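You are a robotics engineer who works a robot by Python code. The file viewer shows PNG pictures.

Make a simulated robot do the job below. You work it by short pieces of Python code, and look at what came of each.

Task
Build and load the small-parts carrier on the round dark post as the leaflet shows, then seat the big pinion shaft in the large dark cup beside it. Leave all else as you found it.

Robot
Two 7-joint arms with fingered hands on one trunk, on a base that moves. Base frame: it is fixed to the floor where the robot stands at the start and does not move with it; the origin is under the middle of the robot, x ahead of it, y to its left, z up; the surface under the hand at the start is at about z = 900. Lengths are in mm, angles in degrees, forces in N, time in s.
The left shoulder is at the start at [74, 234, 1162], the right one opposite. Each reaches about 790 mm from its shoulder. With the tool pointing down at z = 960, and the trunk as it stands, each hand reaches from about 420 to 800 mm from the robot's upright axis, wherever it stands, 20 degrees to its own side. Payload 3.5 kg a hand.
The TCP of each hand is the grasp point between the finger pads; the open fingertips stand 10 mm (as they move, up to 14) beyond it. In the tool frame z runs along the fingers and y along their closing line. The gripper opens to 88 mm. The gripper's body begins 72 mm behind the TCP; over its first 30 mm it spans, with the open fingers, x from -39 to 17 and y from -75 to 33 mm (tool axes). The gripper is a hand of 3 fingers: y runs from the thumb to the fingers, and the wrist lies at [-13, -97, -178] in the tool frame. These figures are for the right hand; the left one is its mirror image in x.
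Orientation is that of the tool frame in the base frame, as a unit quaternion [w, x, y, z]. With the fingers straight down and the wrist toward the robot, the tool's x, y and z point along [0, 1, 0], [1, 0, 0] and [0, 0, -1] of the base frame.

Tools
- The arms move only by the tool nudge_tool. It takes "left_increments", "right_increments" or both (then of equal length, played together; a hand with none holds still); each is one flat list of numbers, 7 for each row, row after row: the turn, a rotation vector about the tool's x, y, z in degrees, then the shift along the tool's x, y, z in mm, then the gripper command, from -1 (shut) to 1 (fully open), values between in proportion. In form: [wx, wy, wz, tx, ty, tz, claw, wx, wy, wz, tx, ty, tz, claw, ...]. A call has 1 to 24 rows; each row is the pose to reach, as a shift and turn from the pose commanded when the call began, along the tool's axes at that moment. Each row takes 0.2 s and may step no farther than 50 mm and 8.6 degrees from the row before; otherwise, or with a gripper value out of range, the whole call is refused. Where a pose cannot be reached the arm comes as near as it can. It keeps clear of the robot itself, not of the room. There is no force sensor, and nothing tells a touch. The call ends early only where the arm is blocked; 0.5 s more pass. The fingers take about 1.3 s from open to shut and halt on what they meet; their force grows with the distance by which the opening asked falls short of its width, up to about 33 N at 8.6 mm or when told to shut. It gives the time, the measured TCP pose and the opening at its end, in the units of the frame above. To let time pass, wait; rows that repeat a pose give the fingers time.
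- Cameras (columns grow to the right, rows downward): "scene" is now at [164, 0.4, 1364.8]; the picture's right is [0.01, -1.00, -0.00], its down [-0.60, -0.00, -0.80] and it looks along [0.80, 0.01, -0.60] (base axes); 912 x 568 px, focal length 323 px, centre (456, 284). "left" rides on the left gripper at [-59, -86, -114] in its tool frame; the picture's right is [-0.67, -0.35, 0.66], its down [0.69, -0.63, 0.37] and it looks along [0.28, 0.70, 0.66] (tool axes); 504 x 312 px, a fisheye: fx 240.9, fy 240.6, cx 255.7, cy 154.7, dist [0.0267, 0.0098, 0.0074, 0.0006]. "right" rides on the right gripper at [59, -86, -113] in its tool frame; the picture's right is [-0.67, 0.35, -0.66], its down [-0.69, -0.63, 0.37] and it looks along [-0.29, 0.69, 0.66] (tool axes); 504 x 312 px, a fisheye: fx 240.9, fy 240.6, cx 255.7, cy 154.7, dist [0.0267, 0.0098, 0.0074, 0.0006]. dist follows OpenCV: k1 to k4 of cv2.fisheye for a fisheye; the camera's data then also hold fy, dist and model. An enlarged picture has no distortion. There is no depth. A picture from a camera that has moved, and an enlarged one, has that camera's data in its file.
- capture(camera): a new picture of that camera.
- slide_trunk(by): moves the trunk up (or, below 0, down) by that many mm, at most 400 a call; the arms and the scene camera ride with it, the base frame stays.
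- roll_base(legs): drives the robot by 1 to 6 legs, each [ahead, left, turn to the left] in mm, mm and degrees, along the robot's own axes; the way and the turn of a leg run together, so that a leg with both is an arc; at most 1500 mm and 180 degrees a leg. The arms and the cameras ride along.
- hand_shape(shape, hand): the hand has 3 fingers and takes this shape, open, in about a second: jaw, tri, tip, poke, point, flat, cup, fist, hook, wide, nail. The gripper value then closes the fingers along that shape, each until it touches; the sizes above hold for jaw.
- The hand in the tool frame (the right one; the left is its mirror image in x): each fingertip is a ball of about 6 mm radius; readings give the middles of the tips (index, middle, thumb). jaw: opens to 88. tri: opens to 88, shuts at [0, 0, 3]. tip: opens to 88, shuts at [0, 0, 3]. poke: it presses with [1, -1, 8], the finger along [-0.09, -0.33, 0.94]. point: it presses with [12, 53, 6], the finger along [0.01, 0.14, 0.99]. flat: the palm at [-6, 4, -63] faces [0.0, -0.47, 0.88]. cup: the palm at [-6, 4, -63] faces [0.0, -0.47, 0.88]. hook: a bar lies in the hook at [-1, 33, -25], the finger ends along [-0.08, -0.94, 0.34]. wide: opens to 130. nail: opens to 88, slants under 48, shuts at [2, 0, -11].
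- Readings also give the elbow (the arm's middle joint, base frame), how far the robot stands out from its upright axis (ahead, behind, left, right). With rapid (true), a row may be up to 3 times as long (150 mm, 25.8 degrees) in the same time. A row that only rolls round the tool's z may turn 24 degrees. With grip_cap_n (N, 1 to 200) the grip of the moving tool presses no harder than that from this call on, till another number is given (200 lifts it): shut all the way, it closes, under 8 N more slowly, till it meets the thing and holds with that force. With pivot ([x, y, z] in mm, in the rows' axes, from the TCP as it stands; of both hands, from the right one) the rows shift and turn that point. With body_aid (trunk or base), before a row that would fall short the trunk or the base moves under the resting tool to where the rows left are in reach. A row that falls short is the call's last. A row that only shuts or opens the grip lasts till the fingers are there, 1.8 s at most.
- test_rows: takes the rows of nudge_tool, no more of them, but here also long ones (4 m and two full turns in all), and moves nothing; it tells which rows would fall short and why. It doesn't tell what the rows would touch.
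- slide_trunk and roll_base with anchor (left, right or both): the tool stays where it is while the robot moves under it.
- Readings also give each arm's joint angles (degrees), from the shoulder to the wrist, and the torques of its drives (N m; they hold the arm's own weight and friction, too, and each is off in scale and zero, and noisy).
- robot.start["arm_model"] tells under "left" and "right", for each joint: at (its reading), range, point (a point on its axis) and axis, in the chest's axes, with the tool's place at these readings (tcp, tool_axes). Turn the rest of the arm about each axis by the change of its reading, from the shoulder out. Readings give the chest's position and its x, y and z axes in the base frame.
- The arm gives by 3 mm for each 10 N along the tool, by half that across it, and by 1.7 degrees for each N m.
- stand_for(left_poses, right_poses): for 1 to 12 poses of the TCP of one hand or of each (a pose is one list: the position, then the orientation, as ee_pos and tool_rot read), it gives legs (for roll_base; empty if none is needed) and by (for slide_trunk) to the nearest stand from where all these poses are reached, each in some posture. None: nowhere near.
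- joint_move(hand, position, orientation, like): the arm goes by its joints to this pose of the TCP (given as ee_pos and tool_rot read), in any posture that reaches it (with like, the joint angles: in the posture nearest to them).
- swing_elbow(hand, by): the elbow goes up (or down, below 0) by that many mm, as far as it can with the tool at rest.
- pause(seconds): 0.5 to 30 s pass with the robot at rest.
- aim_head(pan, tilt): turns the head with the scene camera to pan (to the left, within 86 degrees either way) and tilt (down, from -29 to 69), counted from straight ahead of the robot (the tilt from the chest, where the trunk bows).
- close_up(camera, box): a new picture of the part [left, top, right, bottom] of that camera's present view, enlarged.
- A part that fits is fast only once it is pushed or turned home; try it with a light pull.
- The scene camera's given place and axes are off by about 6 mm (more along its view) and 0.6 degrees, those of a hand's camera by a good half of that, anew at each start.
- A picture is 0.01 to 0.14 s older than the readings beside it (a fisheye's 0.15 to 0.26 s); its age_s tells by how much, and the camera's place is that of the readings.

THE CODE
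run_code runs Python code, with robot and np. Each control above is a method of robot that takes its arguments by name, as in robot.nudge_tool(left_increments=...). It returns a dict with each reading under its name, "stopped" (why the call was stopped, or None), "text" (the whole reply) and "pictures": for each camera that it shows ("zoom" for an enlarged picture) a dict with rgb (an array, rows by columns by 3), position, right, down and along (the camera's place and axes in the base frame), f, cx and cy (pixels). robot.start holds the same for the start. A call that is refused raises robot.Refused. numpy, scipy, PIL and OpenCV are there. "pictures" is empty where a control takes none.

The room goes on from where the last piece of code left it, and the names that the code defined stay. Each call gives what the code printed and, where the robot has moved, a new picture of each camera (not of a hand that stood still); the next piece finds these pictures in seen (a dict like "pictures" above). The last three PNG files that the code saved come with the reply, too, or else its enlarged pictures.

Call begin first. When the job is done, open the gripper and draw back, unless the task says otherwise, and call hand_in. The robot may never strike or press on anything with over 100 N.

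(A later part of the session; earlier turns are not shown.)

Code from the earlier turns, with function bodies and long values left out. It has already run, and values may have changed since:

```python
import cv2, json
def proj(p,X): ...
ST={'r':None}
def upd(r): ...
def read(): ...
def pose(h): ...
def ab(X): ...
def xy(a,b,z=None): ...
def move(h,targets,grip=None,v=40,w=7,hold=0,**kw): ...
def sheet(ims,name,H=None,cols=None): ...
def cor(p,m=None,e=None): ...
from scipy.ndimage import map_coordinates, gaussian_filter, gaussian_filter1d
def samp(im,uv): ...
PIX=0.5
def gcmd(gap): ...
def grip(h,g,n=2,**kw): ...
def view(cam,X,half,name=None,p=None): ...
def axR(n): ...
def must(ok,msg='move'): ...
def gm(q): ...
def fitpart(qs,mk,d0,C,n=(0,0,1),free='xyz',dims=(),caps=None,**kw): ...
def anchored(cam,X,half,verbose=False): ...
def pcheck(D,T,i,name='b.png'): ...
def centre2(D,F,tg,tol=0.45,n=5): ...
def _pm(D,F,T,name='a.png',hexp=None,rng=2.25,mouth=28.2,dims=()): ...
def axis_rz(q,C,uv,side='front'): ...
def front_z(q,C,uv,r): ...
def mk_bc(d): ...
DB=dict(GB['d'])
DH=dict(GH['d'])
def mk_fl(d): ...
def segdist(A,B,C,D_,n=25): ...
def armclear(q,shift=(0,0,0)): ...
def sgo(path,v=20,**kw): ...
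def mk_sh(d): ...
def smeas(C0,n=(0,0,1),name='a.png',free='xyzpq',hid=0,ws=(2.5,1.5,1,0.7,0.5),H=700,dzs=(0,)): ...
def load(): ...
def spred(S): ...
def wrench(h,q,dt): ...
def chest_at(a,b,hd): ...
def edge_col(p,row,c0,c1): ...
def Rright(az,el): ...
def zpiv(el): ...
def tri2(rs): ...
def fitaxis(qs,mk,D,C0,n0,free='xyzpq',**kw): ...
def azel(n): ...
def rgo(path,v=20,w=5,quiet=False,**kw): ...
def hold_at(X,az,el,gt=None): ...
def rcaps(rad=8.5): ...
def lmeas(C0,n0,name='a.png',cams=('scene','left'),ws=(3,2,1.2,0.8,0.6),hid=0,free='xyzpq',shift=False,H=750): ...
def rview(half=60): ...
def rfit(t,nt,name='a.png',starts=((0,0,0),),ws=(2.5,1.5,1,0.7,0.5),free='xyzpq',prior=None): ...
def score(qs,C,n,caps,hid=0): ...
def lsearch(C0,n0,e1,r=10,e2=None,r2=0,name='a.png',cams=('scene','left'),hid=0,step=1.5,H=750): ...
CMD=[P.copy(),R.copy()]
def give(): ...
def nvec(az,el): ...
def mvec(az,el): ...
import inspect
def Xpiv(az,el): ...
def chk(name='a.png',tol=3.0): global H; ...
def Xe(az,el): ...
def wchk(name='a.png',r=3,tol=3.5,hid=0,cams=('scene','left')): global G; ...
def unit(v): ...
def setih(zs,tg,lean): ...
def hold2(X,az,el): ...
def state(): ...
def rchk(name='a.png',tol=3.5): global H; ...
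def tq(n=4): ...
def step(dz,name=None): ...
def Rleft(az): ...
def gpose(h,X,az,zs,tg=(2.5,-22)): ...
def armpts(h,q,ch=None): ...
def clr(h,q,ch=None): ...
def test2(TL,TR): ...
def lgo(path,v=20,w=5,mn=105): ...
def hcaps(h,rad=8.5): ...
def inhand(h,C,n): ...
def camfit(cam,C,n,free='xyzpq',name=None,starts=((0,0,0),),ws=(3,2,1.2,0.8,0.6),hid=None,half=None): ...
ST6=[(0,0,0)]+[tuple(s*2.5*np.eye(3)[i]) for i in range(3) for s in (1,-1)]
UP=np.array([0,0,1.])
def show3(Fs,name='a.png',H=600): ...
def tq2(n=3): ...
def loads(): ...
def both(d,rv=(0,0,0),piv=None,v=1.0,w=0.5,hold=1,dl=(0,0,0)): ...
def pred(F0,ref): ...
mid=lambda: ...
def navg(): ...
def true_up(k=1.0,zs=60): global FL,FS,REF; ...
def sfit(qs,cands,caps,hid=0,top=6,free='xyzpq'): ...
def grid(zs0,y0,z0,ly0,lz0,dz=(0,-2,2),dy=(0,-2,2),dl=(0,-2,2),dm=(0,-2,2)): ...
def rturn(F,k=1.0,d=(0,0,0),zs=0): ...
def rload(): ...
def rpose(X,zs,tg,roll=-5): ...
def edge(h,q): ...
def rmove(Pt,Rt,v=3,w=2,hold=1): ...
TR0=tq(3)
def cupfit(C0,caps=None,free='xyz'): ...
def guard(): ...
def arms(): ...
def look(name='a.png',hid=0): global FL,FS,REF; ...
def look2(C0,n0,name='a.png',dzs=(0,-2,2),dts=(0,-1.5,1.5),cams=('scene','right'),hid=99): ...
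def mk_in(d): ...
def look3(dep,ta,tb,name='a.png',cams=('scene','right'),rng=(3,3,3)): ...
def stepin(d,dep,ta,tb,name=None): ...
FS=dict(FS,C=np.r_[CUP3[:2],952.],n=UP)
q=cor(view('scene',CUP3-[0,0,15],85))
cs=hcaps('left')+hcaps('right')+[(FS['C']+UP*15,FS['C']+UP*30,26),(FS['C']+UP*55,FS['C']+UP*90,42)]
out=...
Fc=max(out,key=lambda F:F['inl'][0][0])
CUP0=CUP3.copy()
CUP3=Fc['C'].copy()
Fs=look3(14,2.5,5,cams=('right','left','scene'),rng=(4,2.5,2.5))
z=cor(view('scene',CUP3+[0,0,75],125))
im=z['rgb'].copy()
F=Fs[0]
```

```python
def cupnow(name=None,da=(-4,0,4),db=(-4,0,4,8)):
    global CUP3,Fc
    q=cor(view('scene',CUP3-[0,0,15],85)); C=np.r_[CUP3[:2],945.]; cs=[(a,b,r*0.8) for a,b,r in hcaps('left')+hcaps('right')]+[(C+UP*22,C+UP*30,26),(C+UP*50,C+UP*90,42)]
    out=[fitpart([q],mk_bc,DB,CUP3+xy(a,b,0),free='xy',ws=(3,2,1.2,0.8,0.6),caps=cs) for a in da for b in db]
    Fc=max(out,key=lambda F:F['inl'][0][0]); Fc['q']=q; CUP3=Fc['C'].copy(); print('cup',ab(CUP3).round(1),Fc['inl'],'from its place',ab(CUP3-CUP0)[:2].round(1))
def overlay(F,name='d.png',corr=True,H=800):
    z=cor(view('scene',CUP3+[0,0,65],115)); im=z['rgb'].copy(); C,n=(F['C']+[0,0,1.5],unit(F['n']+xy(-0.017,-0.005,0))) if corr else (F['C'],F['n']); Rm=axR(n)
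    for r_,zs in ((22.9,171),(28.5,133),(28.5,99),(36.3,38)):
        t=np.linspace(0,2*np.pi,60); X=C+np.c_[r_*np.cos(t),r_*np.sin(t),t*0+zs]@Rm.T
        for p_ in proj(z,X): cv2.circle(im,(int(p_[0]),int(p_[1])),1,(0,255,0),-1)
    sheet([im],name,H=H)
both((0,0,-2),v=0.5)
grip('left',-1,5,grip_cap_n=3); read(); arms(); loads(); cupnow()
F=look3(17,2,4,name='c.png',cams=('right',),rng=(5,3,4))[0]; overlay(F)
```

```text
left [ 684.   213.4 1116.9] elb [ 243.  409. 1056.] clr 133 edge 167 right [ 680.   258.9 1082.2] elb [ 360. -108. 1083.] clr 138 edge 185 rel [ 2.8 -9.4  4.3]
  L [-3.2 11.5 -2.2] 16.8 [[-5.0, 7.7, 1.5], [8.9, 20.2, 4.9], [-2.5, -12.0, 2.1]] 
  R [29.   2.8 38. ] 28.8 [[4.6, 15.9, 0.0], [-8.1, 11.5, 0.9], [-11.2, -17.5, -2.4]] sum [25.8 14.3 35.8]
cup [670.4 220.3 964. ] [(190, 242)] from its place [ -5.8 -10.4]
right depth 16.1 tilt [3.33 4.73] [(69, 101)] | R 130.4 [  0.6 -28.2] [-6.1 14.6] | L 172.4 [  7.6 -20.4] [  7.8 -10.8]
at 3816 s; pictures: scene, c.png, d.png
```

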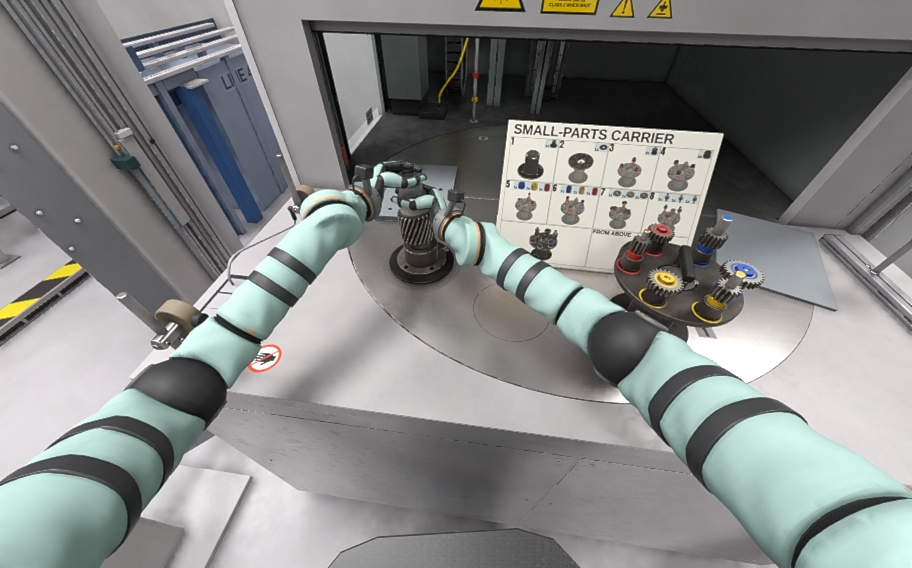

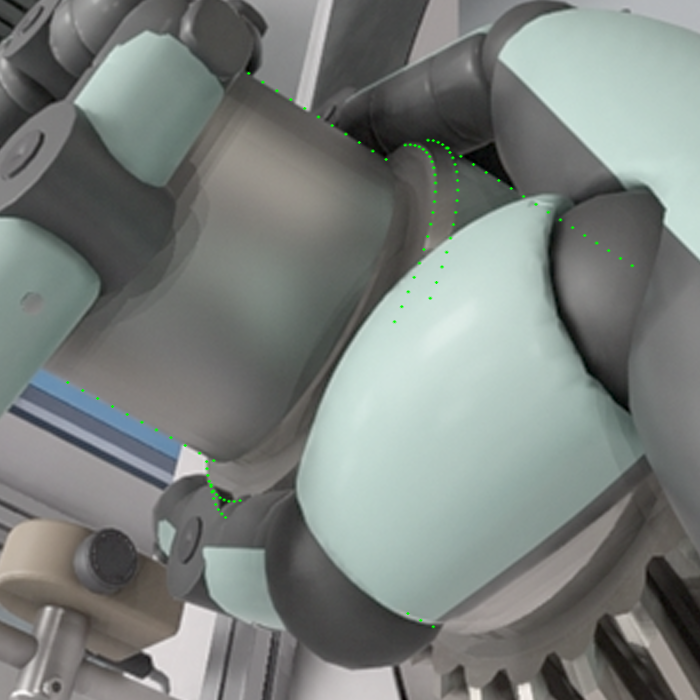

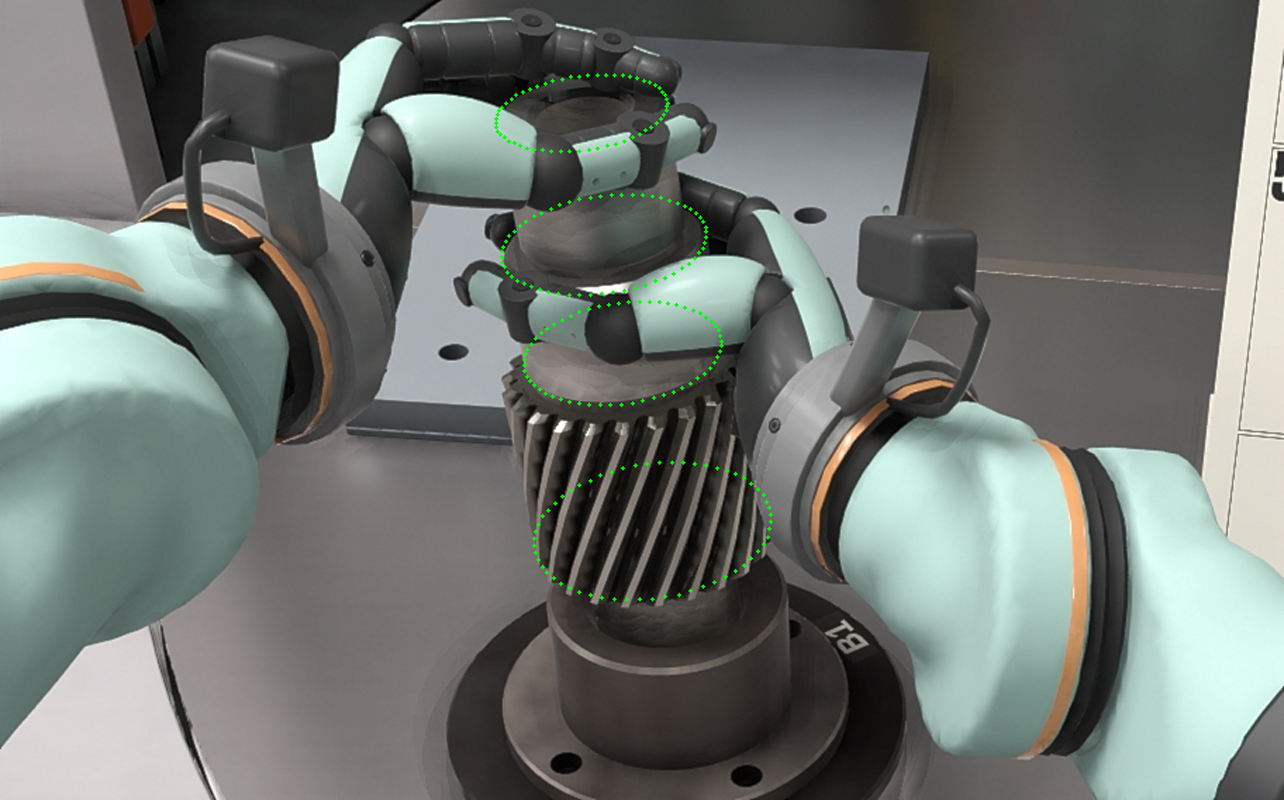

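```python
def st(d,name=False):
    global F
    ta,tb=np.degrees(ab(F['n'])[:2]); dep=964-F['C'][2]
    both(xy(*d),v=0.5); arms(); loads(); cupnow(da=(-3,0,3),db=(-3,0,3))
    F=look3(dep-d[2]*0.8,ta+d[0]*0.45,tb+d[1]*0.45,name='c.png' if name else None,cams=('right',),rng=(4,2,2))[0]
    if name: overlay(F)
st((-2.5,-4.5,-2)); st((-1.5,-3,-4),True)
```

```text
left [ 681.7  210.1 1112.8] elb [ 241.  406. 1050.] clr 137 edge 162 right [ 676.8  255.4 1079.9] elb [ 356. -114. 1074.] clr 137 edge 176 rel [ 3.7 -9.2  2.5]
  L [ 2.5 11.2  0.2] 16.6 [[-5.5, 9.7, 2.2], [8.9, 20.2, 4.9], [-1.0, -15.3, 2.7]] 
  R [21.5  3.5 39.1] 28.8 [[4.6, 15.9, 0.0], [-8.1, 11.5, 0.9], [-11.2, -17.5, -2.4]] sum [24.  14.7 39.3]
cup [669.7 219.6 964. ] [(182, 241)] from its place [ -6.5 -11.2]
right depth 13.2 tilt [1.25 1.65] [(92, 205)] | R 124.0 [ -1.5 -32.8] [-7.9 11.5] | L 164.6 [  0.8 -16.8] [ 4.1 -9.3]
 left [ 680.4  205.5 1106.7] elb [ 241.  402. 1046.] clr 141 edge 158 right [ 675.   250.2 1078.1] elb [ 355. -116. 1070.] clr 135 edge 171 rel [ 4.2 -8.6 -1.8]
  L [ 0.4 11.2  1.7] 16.6 [[-5.2, 11.3, 2.3], [8.9, 20.2, 4.9], [-1.0, -15.3, 2.7]] 
  R [25.5  5.6 31.9] 27.3 [[5.6, 12.0, 0.1], [-9.8, 13.2, 1.7], [-11.0, -16.9, -2.0]] sum [25.9 16.8 33.6]
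cup [669.1 218.9 964. ] [(191, 245)] from its place [ -7.2 -11.9]
right depth 12.2 tilt [1.11 2.15] [(124, 333)] | R 122.4 [ -1.3 -27.3] [-7.8 11.2] | L 158.4 [  3.6 -21. ] [  4.4 -10.1]
at 3824 s; pictures: scene, right, left, c.png, d.png
```

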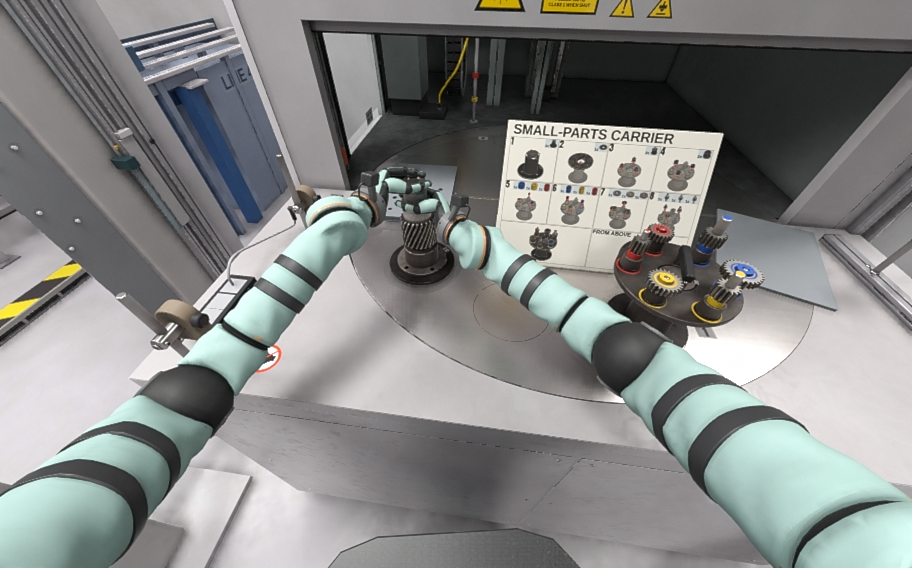

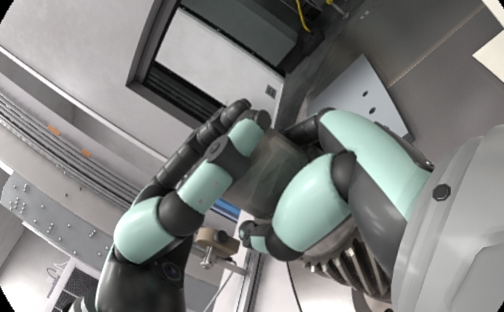

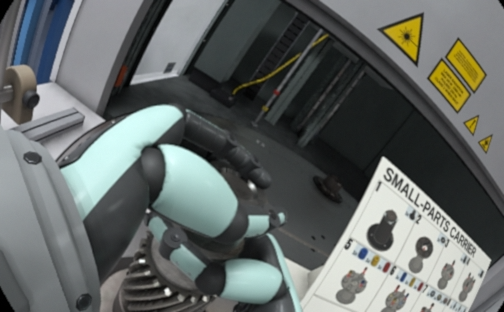

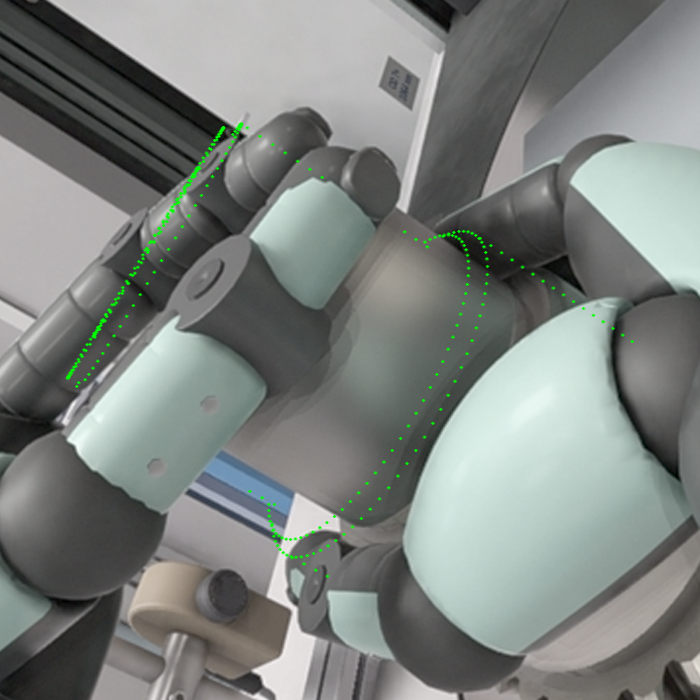

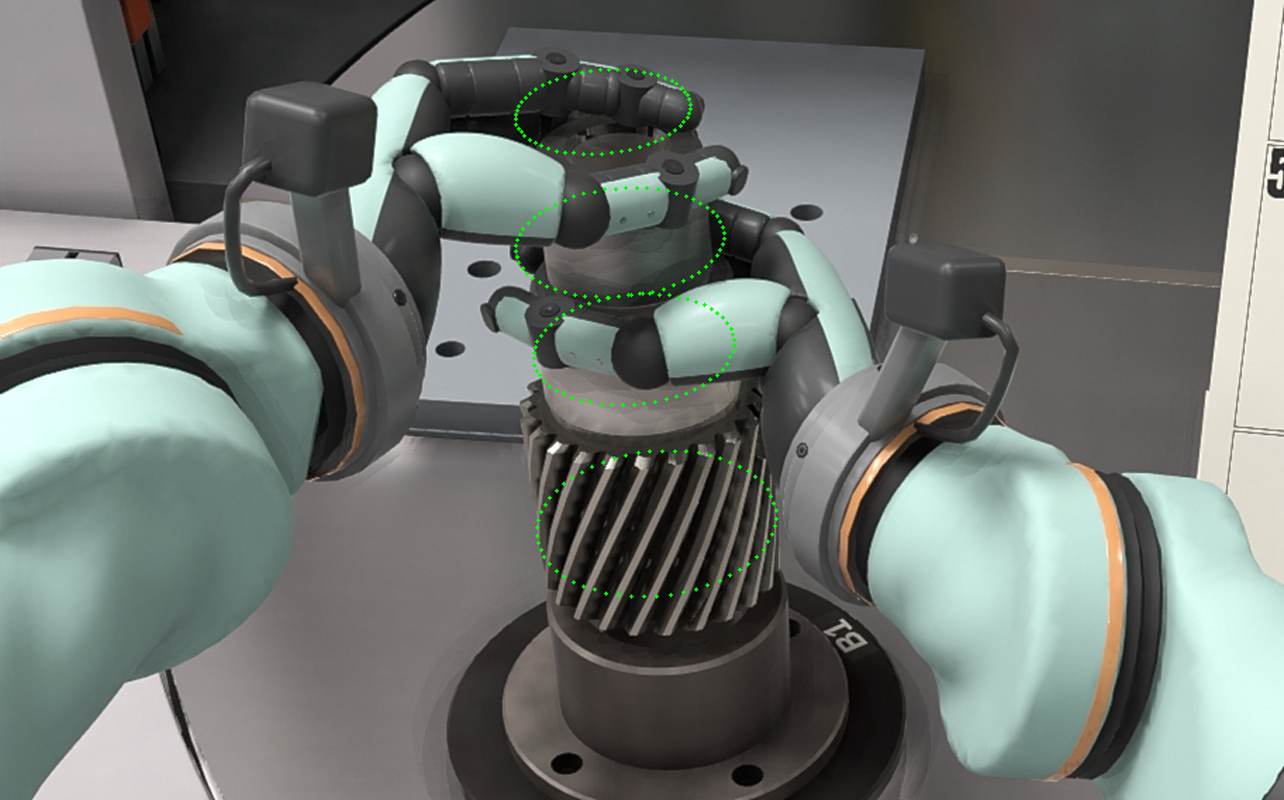

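```python
def feat(C,n,o):
    Rm=axR(n); ol=Rm.T@(o-C); a0=np.arctan2(ol[1],ol[0]); X=[]
    for r_,zs,hw in ((28.5,99.7,62),(36.3,38.3,50)):
        t=a0+np.radians(np.linspace(-hw,hw,40)); X.append(np.c_[r_*np.cos(t),r_*np.sin(t),t*0+zs])
    for r_,z0,z1,sg in ((28.5,102,112,-1),(22.9,139,152,1),(22.9,139,152,-1)):
        t=a0+sg*np.arccos(r_/np.hypot(*ol[:2])); zz=np.linspace(z0,z1,10); X.append(np.c_[zz*0+r_*np.cos(t),zz*0+r_*np.sin(t),zz])
    return C+np.vstack(X)@Rm.T
def gearlook(dep,ta,tb,name='d.png',rng=(6,3,2)):
    z=cor(view('scene',CUP3+[0,0,55],105)); g=gaussian_filter(np.minimum(gm(z),0.06),1.2); best=[]
    wt=np.r_[np.ones(40),np.ones(40)*0,np.ones(30)*1.5]
    L=np.log(z['rgb'].astype(float).mean(2)+8); tex=gaussian_filter(np.abs(np.gradient(gaussian_filter(L,0.8),axis=1)),(0.7,5))
    for d in np.arange(dep-rng[0],dep+rng[0]+.1,0.5):
      for a in np.arange(ta-rng[1],ta+rng[1]+.1,0.4):
        for b in np.arange(tb-rng[2],tb+rng[2]+.1,0.25):
            n=unit(xy(np.radians(a),np.radians(b),1)); piv=np.r_[CUP3[:2],964-(6+d)/2]; C=piv-n*(d-6)/2; uv=proj(z,feat(C,n,z['position']))-PIX
            s=np.nansum(samp(g,uv)*wt); e=uv[40:80]; s2=np.nansum(samp(tex,e-[0,3])-samp(tex,e+[0,3]))
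            best.append((s+s2*1.5,d,a,b,C,n))
    s,d,a,b,C,n=max(best,key=lambda x:x[0]); print('depth %.1f tilt %.1f %.1f'%(d,a,b),'| R',*inhand('right',C,n),'| L',*inhand('left',C,n))
    im=cv2.resize(z['rgb'],None,fx=1.6,fy=1.6,interpolation=cv2.INTER_CUBIC); im=np.clip(255*(im/255.)**0.7,0,255).astype(np.uint8)
    for p_ in proj(z,feat(C,n,z['position'])): cv2.circle(im,(int(p_[0]*1.6),int(p_[1]*1.6)),1,(0,255,0),-1)
    if name: sheet([im],name)
    return dict(C=C,n=n,d=d,a=a,b=b)
K=gearlook(24,1,1.4)
```

```text
depth 29.5 tilt 4.0 2.1 | R 139.2 [  5.3 -26.7] [-4.8 11.4] | L 175.7 [ 10.7 -16.6] [ 6.9 -8.5]
at 3824 s; pictures: d.png
```

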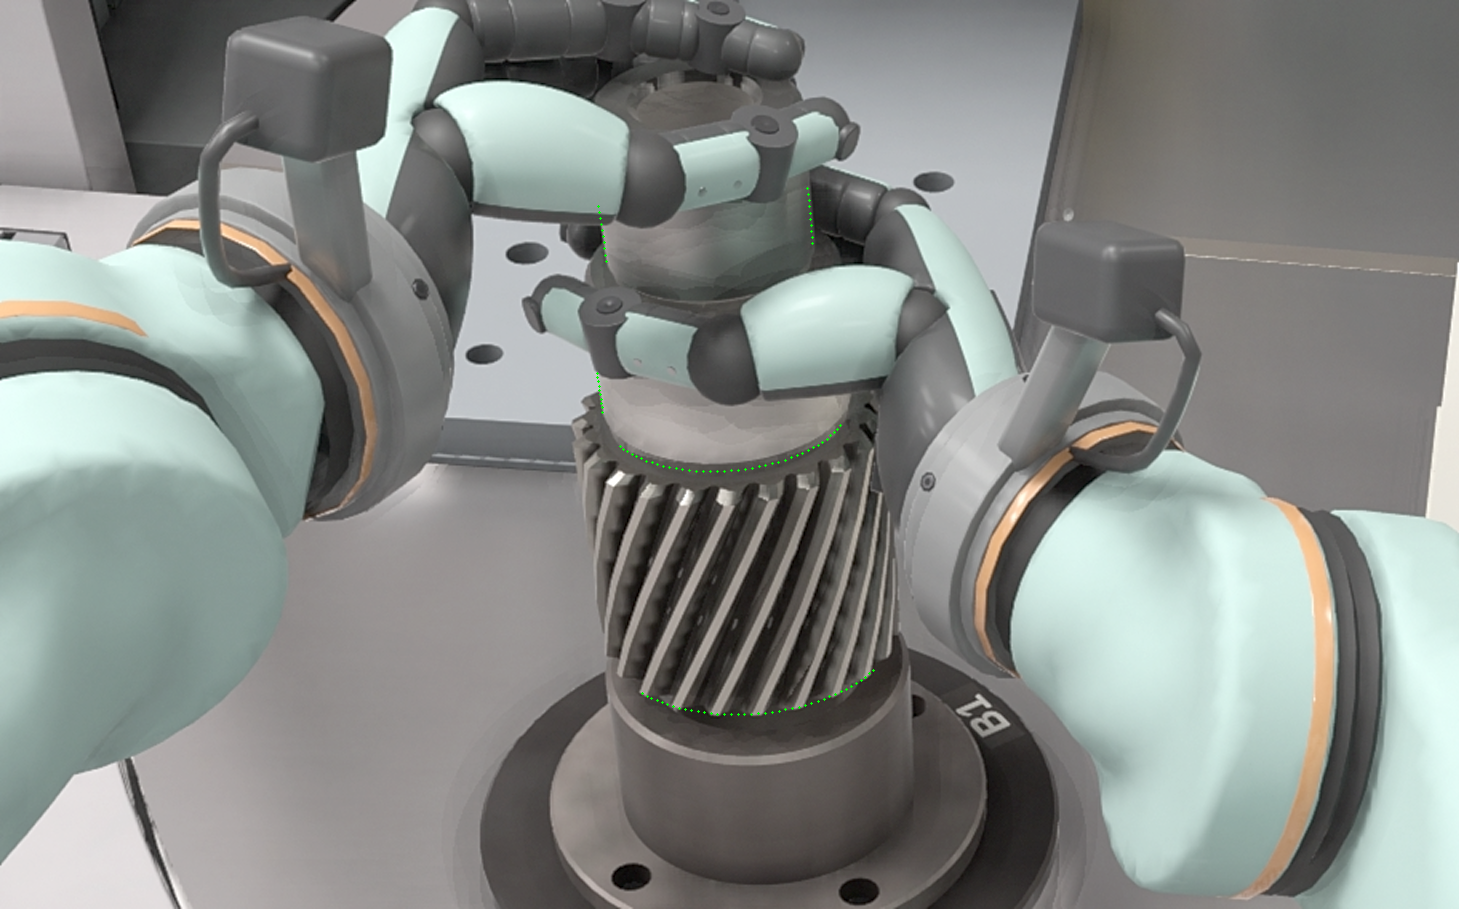

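```python
K=gearlook(26,0.6,1.6,name=None,rng=(4,0,1))
for k,d in enumerate(((0,-1.5,-4),(0,-0.5,-4))):
    both(xy(*d),v=0.5); arms(); loads(); cupnow(da=(0,),db=(0,)); K=gearlook(K['d']+4,0.4,K['b']-0.5,rng=(8,0,1.25),name='d.png' if k else None)
```

```text
depth 26.0 tilt 0.6 1.1 | R 136.0 [ -2.1 -29.5] [-8.2 10.1] | L 171.7 [  0.9 -19.3] [ 3.4 -9.5]
 left [ 679.9  202.4 1103.7] elb [ 239.  402. 1047.] clr 142 edge 159 right [ 674.7  249.6 1075.1] elb [ 355. -117. 1074.] clr 135 edge 175 rel [  4.  -11.1  -1.8]
  L [-1.3 11.3  0.8] 16.6 [[-4.4, 10.7, 3.1], [8.8, 21.0, 5.2], [-1.7, -14.8, 2.6]] 
  R [29.7  4.2 28.8] 27.3 [[5.6, 12.0, 0.1], [-9.8, 13.2, 1.7], [-11.0, -16.9, -2.0]] sum [28.4 15.5 29.6]
cup [669.  218.8 964. ] [(183, 239)] from its place [ -7.2 -11.9]
depth 29.0 tilt 0.4 0.4 | R 135.7 [ -2.1 -30.7] [-8.3  9.4] | L 171.8 [  1.2 -20.2] [ 2.9 -8.7]
 left [ 678.4  203.6 1101.9] elb [ 237.  400. 1046.] clr 144 edge 158 right [ 674.8  248.6 1072.6] elb [ 355. -118. 1076.] clr 134 edge 178 rel [ 2.4 -8.9 -1.1]
  L [-3.4 11.7 -1. ] 16.7 [[-4.4, 10.7, 3.1], [8.9, 20.1, 6.5], [-1.7, -14.8, 2.6]] 
  R [30.7  4.5 24.3] 27.3 [[5.6, 12.0, 0.1], [-9.8, 13.2, 1.7], [-10.8, -17.2, -2.3]] sum [27.3 16.2 23.3]
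cup [669.1 218.8 964. ] [(190, 237)] from its place [ -7.1 -11.9]
depth 31.5 tilt 0.4 0.4 | R 136.0 [ -2.3 -29.7] [-8.1  9.1] | L 172.1 [  1.8 -18.3] [ 3.  -8.5]
at 3831 s; pictures: scene, right, left, d.png
```

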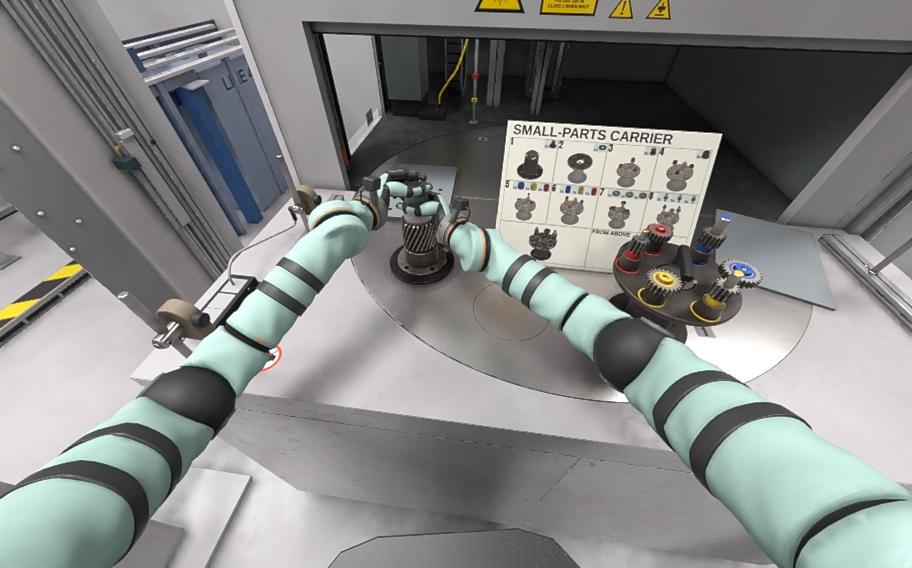

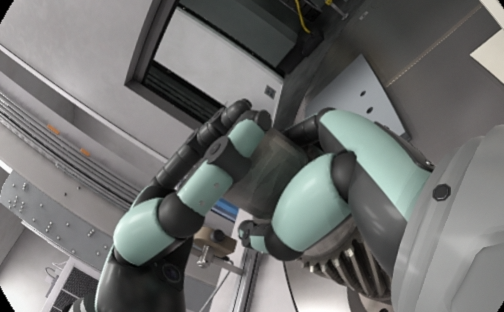

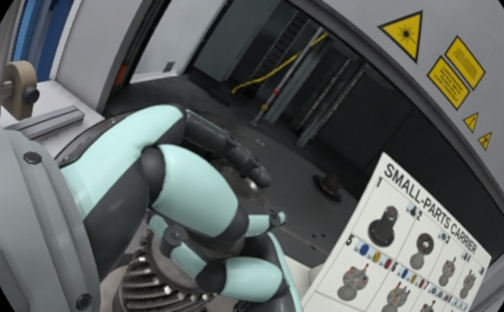

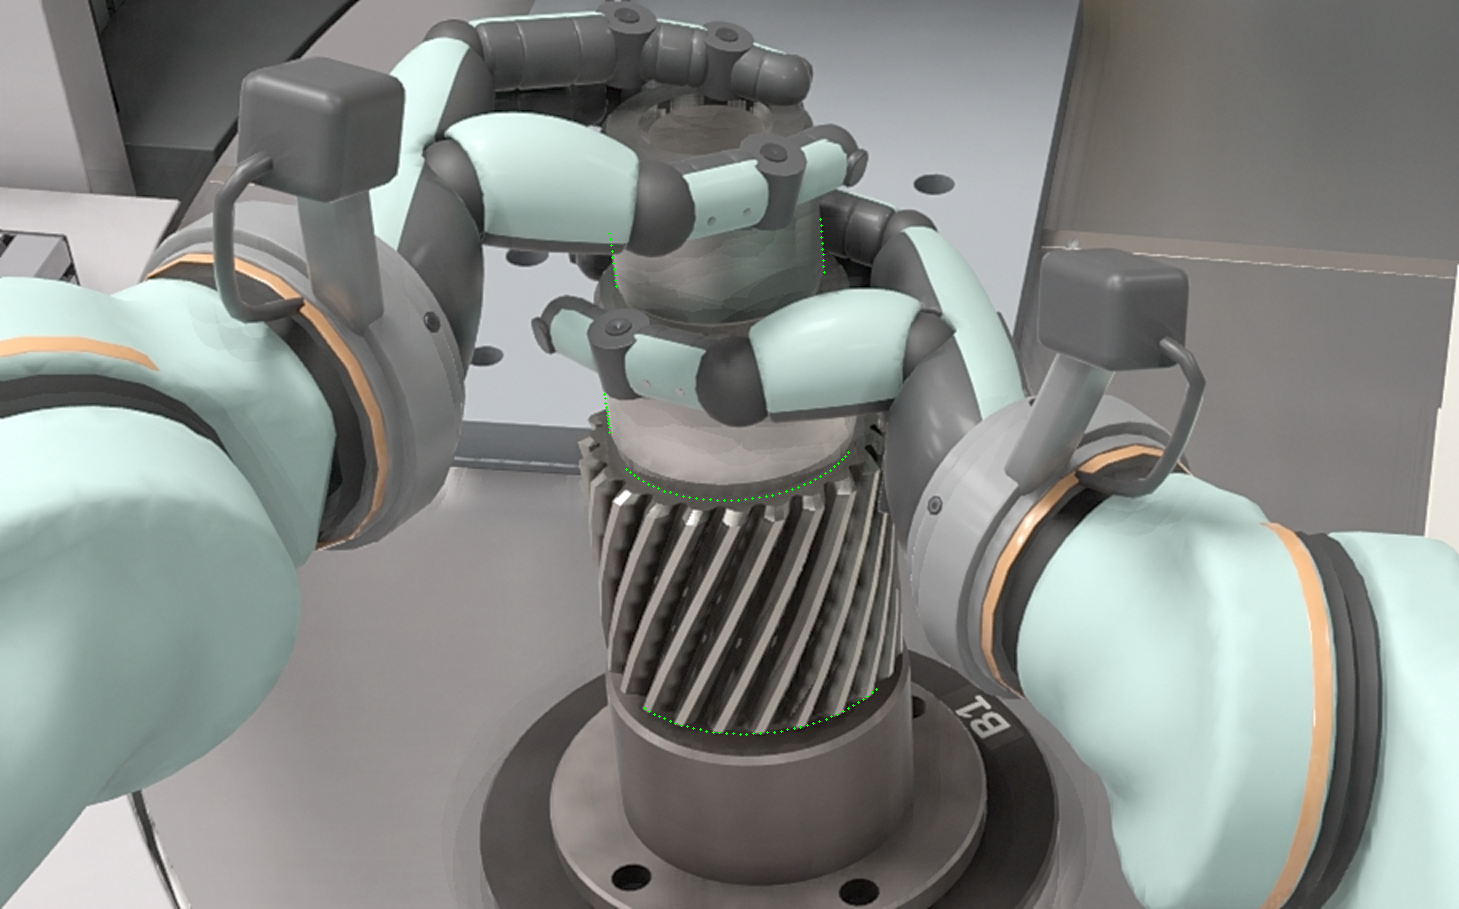

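```python
for k,d in enumerate(((0,0,-3.5),(0,0,-3),(0,0,-3))):
    both(xy(*d),v=0.5); arms(); loads(); cupnow(da=(0,),db=(0,)); K=gearlook(K['d']+2,0.0,K['b'],rng=(5,0,1.25),name='d.png')
    if wrench('right',ST['r']['right_joint angles'],np.array(ST['r']['right_joint torques'])-TR0)[0][2]<8: break
```

```text
left [ 679.7  201.3 1100. ] elb [ 236.  399. 1045.] clr 145 edge 157 right [ 672.3  248.9 1071.2] elb [ 356. -120. 1077.] clr 133 edge 179 rel [  6.2 -11.5  -1.6]
  L [-2.3 12.2 -3.3] 17.0 [[-4.9, 10.8, 2.3], [8.8, 19.5, 4.9], [-2.2, -15.7, 3.4]] 
  R [24.2  6.1 22. ] 27.3 [[5.6, 12.0, 0.1], [-8.1, 14.3, 0.7], [-10.8, -17.2, -2.3]] sum [21.9 18.3 18.7]
cup [669.1 218.9 964. ] [(179, 231)] from its place [ -7.1 -11.9]
depth 33.0 tilt 0.0 0.1 | R 135.7 [ -0.6 -30.3] [-8.3  8.9] | L 172.2 [  0.9 -21. ] [ 2.6 -8.7]
 left [ 676.3  203.1 1099.3] elb [ 235.  400. 1044.] clr 144 edge 157 right [ 672.8  247.6 1071.3] elb [ 355. -118. 1079.] clr 134 edge 180 rel [ 2.3 -8.4 -2.4]
  L [-3.9 12.6 -6.1] 17.0 [[-4.8, 11.3, 2.3], [9.4, 21.2, 5.5], [-2.2, -15.7, 3.4]] 
  R [25.9  6.2 16.4] 27.3 [[5.6, 12.0, 0.1], [-8.1, 14.3, 0.7], [-10.8, -17.2, -2.3]] sum [22.  18.8 10.3]
cup [669.1 218.9 964. ] [(182, 234)] from its place [ -7.1 -11.9]
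depth 33.5 tilt 0.0 -0.1 | R 136.6 [ -1.1 -29.5] [-7.9  8.4] | L 171.4 [  2.3 -17. ] [ 2.7 -8.3]
 left [ 675.8  201.8 1098. ] elb [ 233.  396. 1045.] clr 149 edge 157 right [ 670.8  248.5 1069.3] elb [ 354. -120. 1082.] clr 134 edge 183 rel [  3.8 -10.6  -1.7]
  L [ -6.6  11.5 -10.1] 20.4 [[-5.8, 10.1, 2.0], [9.1, 19.7, 4.6], [-1.6, -17.0, 1.8]] 
  R [27.5  8.9  9.3] 27.1 [[5.6, 12.0, 0.1], [-8.1, 14.3, 0.7], [-10.8, -17.2, -2.3]] sum [20.9 20.4 -0.8]
cup [669.1 218.9 964. ] [(170, 222)] from its place [ -7.1 -11.8]
depth 34.5 tilt 0.0 -0.1 | R 135.4 [  0.7 -30.2] [-7.6  8.2] | L 171.2 [  3.3 -18.1] [ 2.7 -8.1]
at 3840 s; pictures: scene, right, left, d.png
```

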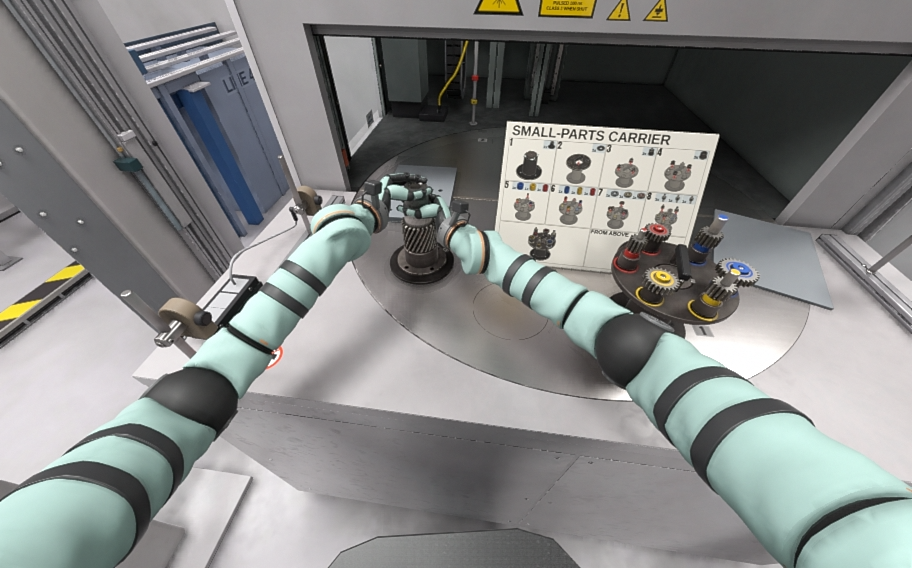

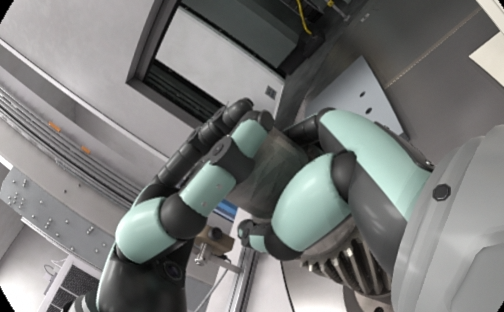

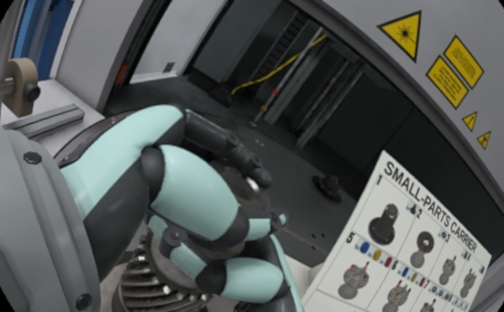

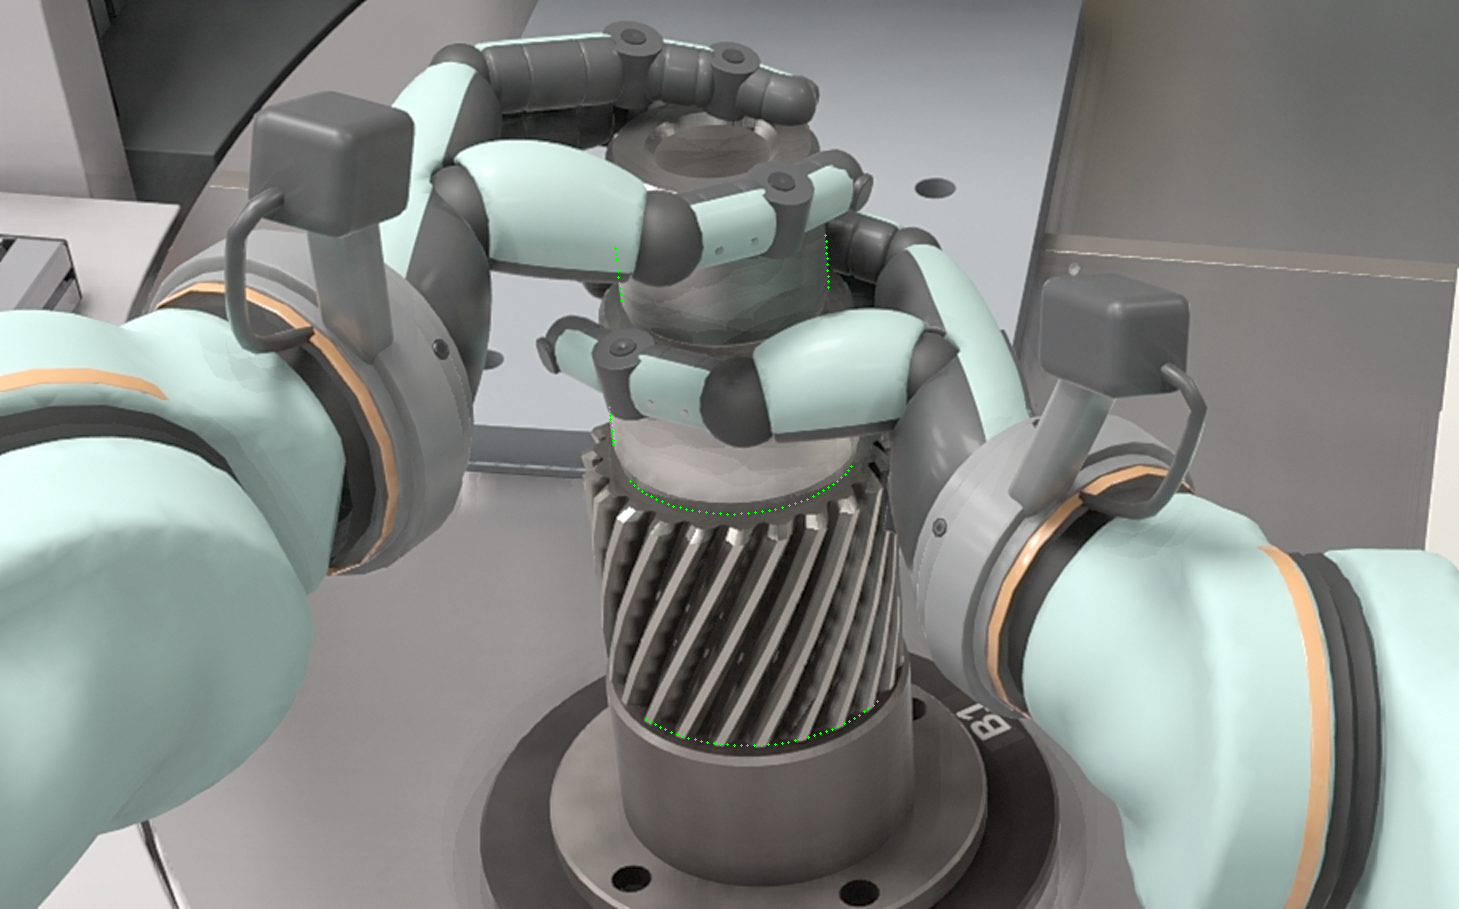

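```python
P,R=pose('left'); must(move('left',[(P+[0,0,5],R)],v=1))
for g in (24,32,44,60,76): grip('left',gcmd(g),2)
P,R=pose('left'); lgo([(P+[0,0,12],R)],v=2); P,R=pose('left'); lgo([(P+[0,0,50],R)],v=5); loads()
K=gearlook(K['d'],0.0,K['b'],rng=(5,0,1.25),name=None)
for g in (22,27,33):
    P,R=pose('right'); must(move('right',[(P+[0,0,1.5],R)],grip=gcmd(g),v=0.75,hold=2)); print(ab(pose('right')[0]).round(1),ST['r']['right_finger_gap'])
for g in (42,55,70): grip('right',gcmd(g),2); print(ab(pose('right')[0]).round(1),ST['r']['right_finger_gap'])
upd(robot.pause(seconds=2)); cupnow(da=(0,),db=(0,)); K=gearlook(K['d']+1,0.0,K['b'],rng=(5,0,1.25)); loads()
```

```text
[ 676.  206. 1107.] [52.6, 21.9, -25.6, 75.9, 37.1, -29.4, 101.2] elbow [ 235.  400. 1047.] post 144
[ 676.  207. 1156.] [56.8, 23.9, -24.8, 78.5, 40.1, -36.2, 105.2] elbow [ 247.  407. 1070.] post 135
  L [8.  3.7 5.7] 76.4 [[-4.9, 44.3, 3.6], [9.0, 44.0, 2.9], [-0.8, -44.5, 2.2]] 
  R [26.1 14.2  1.2] 26.7 [[5.3, 12.1, 0.0], [-8.8, 13.9, 0.1], [-10.7, -17.4, -2.7]] sum [34.1 17.9  6.9]
depth 33.0 tilt 0.0 -0.9 | R 134.9 [ -1.3 -31. ] [-7.8  7.3] | L 227.0 [ -1.3 -11.6] [ 1.8 -8.4]
[ 673.2  247.5 1070.4] 28.0
[ 674.6  247.9 1070.3] 26.1
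[ 673.3  247.9 1070.4] 30.9
[ 676.9  244.  1066.8] 43.6
[ 675.3  244.4 1067.2] 54.1
[ 675.   244.6 1067.1] 67.8
cup [669.9 219.3 964. ] [(182, 236)] from its place [ -6.3 -11.5]
depth 35.0 tilt 0.0 -0.1 | R 134.6 [ -2.7 -26.3] [-9.2  8.6] | L 229.2 [  0.4 -14.8] [ 2.2 -9. ]
  L [7.8 3.7 5.4] 76.4 [[-4.9, 44.3, 3.6], [9.0, 44.0, 2.9], [-0.8, -44.5, 2.2]] 
  R [20.8 15.6  1.2] 67.8 [[5.1, 40.7, 3.5], [-8.5, 40.4, 2.7], [-0.9, -40.9, 2.1]] sum [28.6 19.3  6.6]
at 3863 s; pictures: scene, right, left, d.png
```

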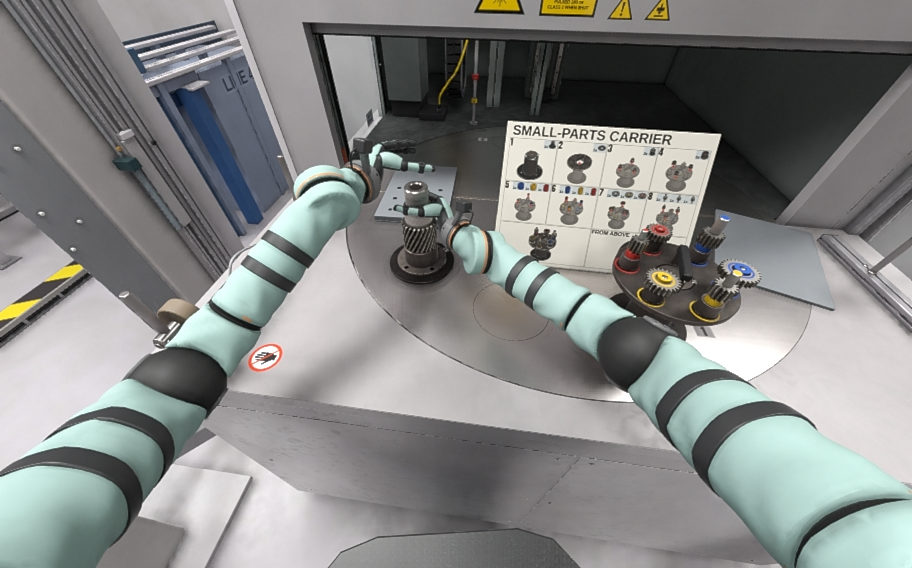

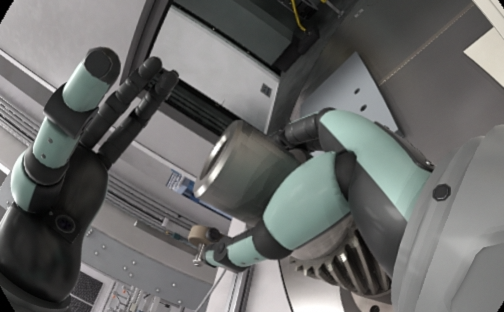

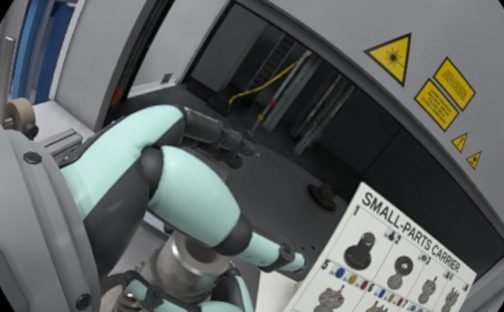

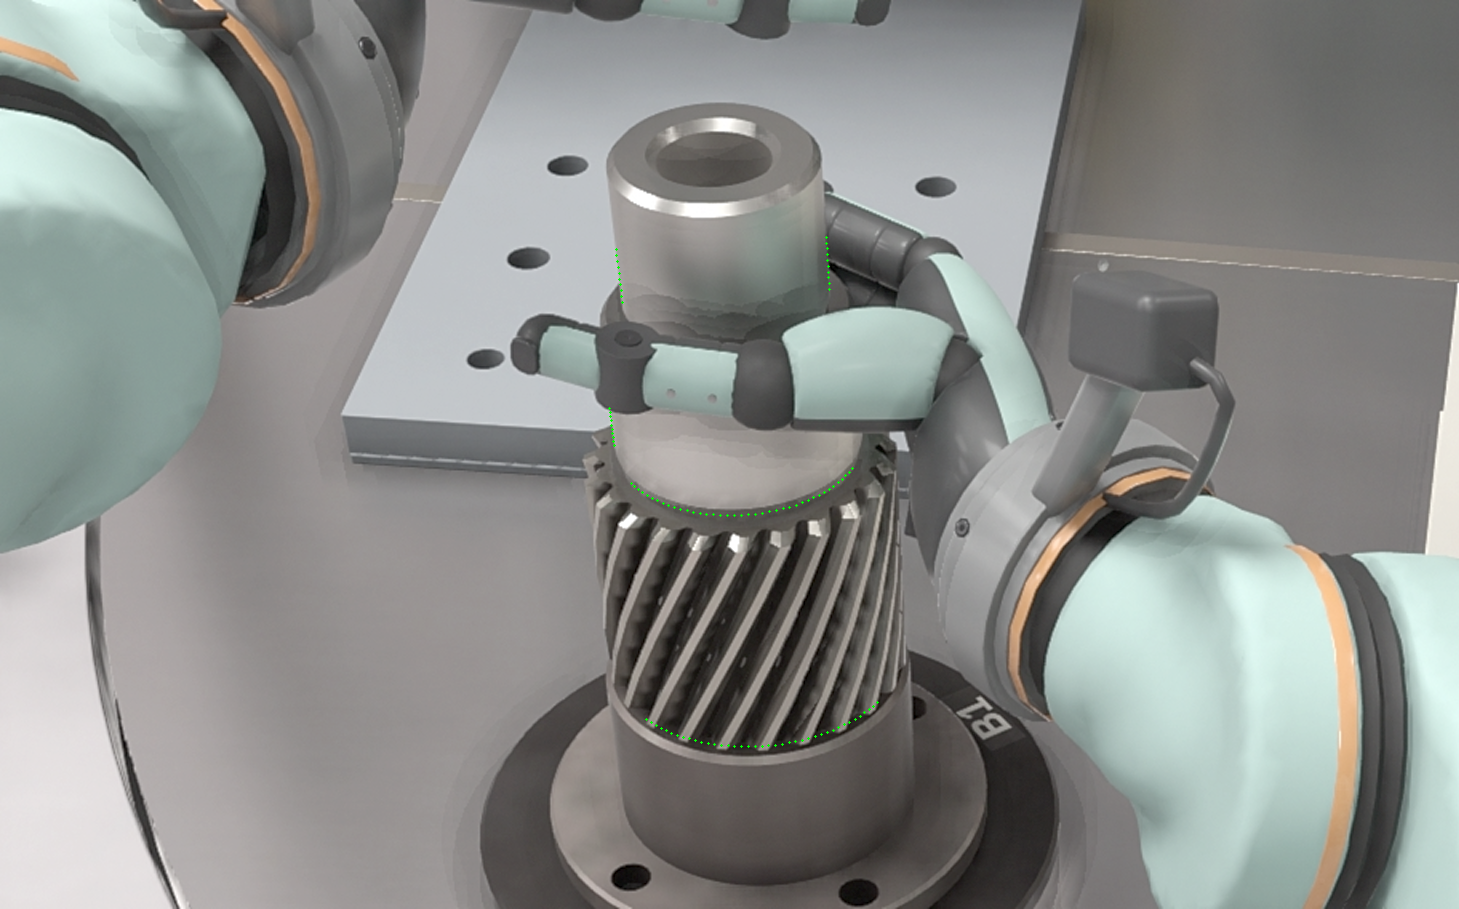

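```python
grip('right',1,2); CMD[0],CMD[1]=pose('right'); P,R=pose('right'); h_=unit(R[:,2]*[1,1,0])
rmove(P-h_*30+[0,0,2],R,v=3); P,R=pose('right'); rmove(P-h_*45,R,v=5); arms()
C0=np.r_[CUP3[:2],927.]
F=camfit('scene',C0,UP,starts=ST6,hid=99); F2=camfit('scene',C0,UP,starts=ST6,hid=99,free='xyz'); Fr=camfit('right',C0,UP,starts=ST6,free='xyz')
q=F['q']; F3=fitpart([q],mk_sh,dict(DH,hid=99),C0,free='z',ws=(3,2,1.2,0.8,0.6)); print('on the cup axis: depth %.1f'%(964-F3['C'][2]),F3['inl'])
cupnow(da=(0,),db=(0,))
sheet([view('scene',CUP3+[0,0,0],48),view('right',CUP3,55)],'a.png',H=700); show3([F2,Fr],'b.png')
```

```text
left [ 677.7  205.9 1156. ] elb [ 248.  407. 1069.] clr 135 edge 179 right [ 668.1  169.5 1068.9] elb [ 343. -194. 1052.] clr 87 edge 152 rel [ 8.4 72.5 56.7]
scene [669.3 219.  930. ] tilt [ 0.01 -0.04] [(397, 452)] | R 146.9 [-3.5 49.9] [-9.2  8.8] | L 228.4 [  0.1 -15.5] [ 2.3 -9.1]
scene [669.3 218.8 930. ] tilt [0. 0.] [(399, 452)] | R 146.9 [-3.5 49.9] [-9.2  8.8] | L 228.4 [  0.  -15.6] [ 2.3 -9.1]
right [669.5 220.  929.5] tilt [0. 0.] [(305, 383)] | R 147.6 [-3.4 51.1] [-9.2  8.8] | L 229.1 [  0.8 -16.5] [ 2.3 -9.1]
on the cup axis: depth 34.4 [(258, 459)]
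cup [669.9 219.3 964. ] [(184, 242)] from its place [ -6.3 -11.4]
at 3870 s; pictures: scene, right, a.png, b.png
```

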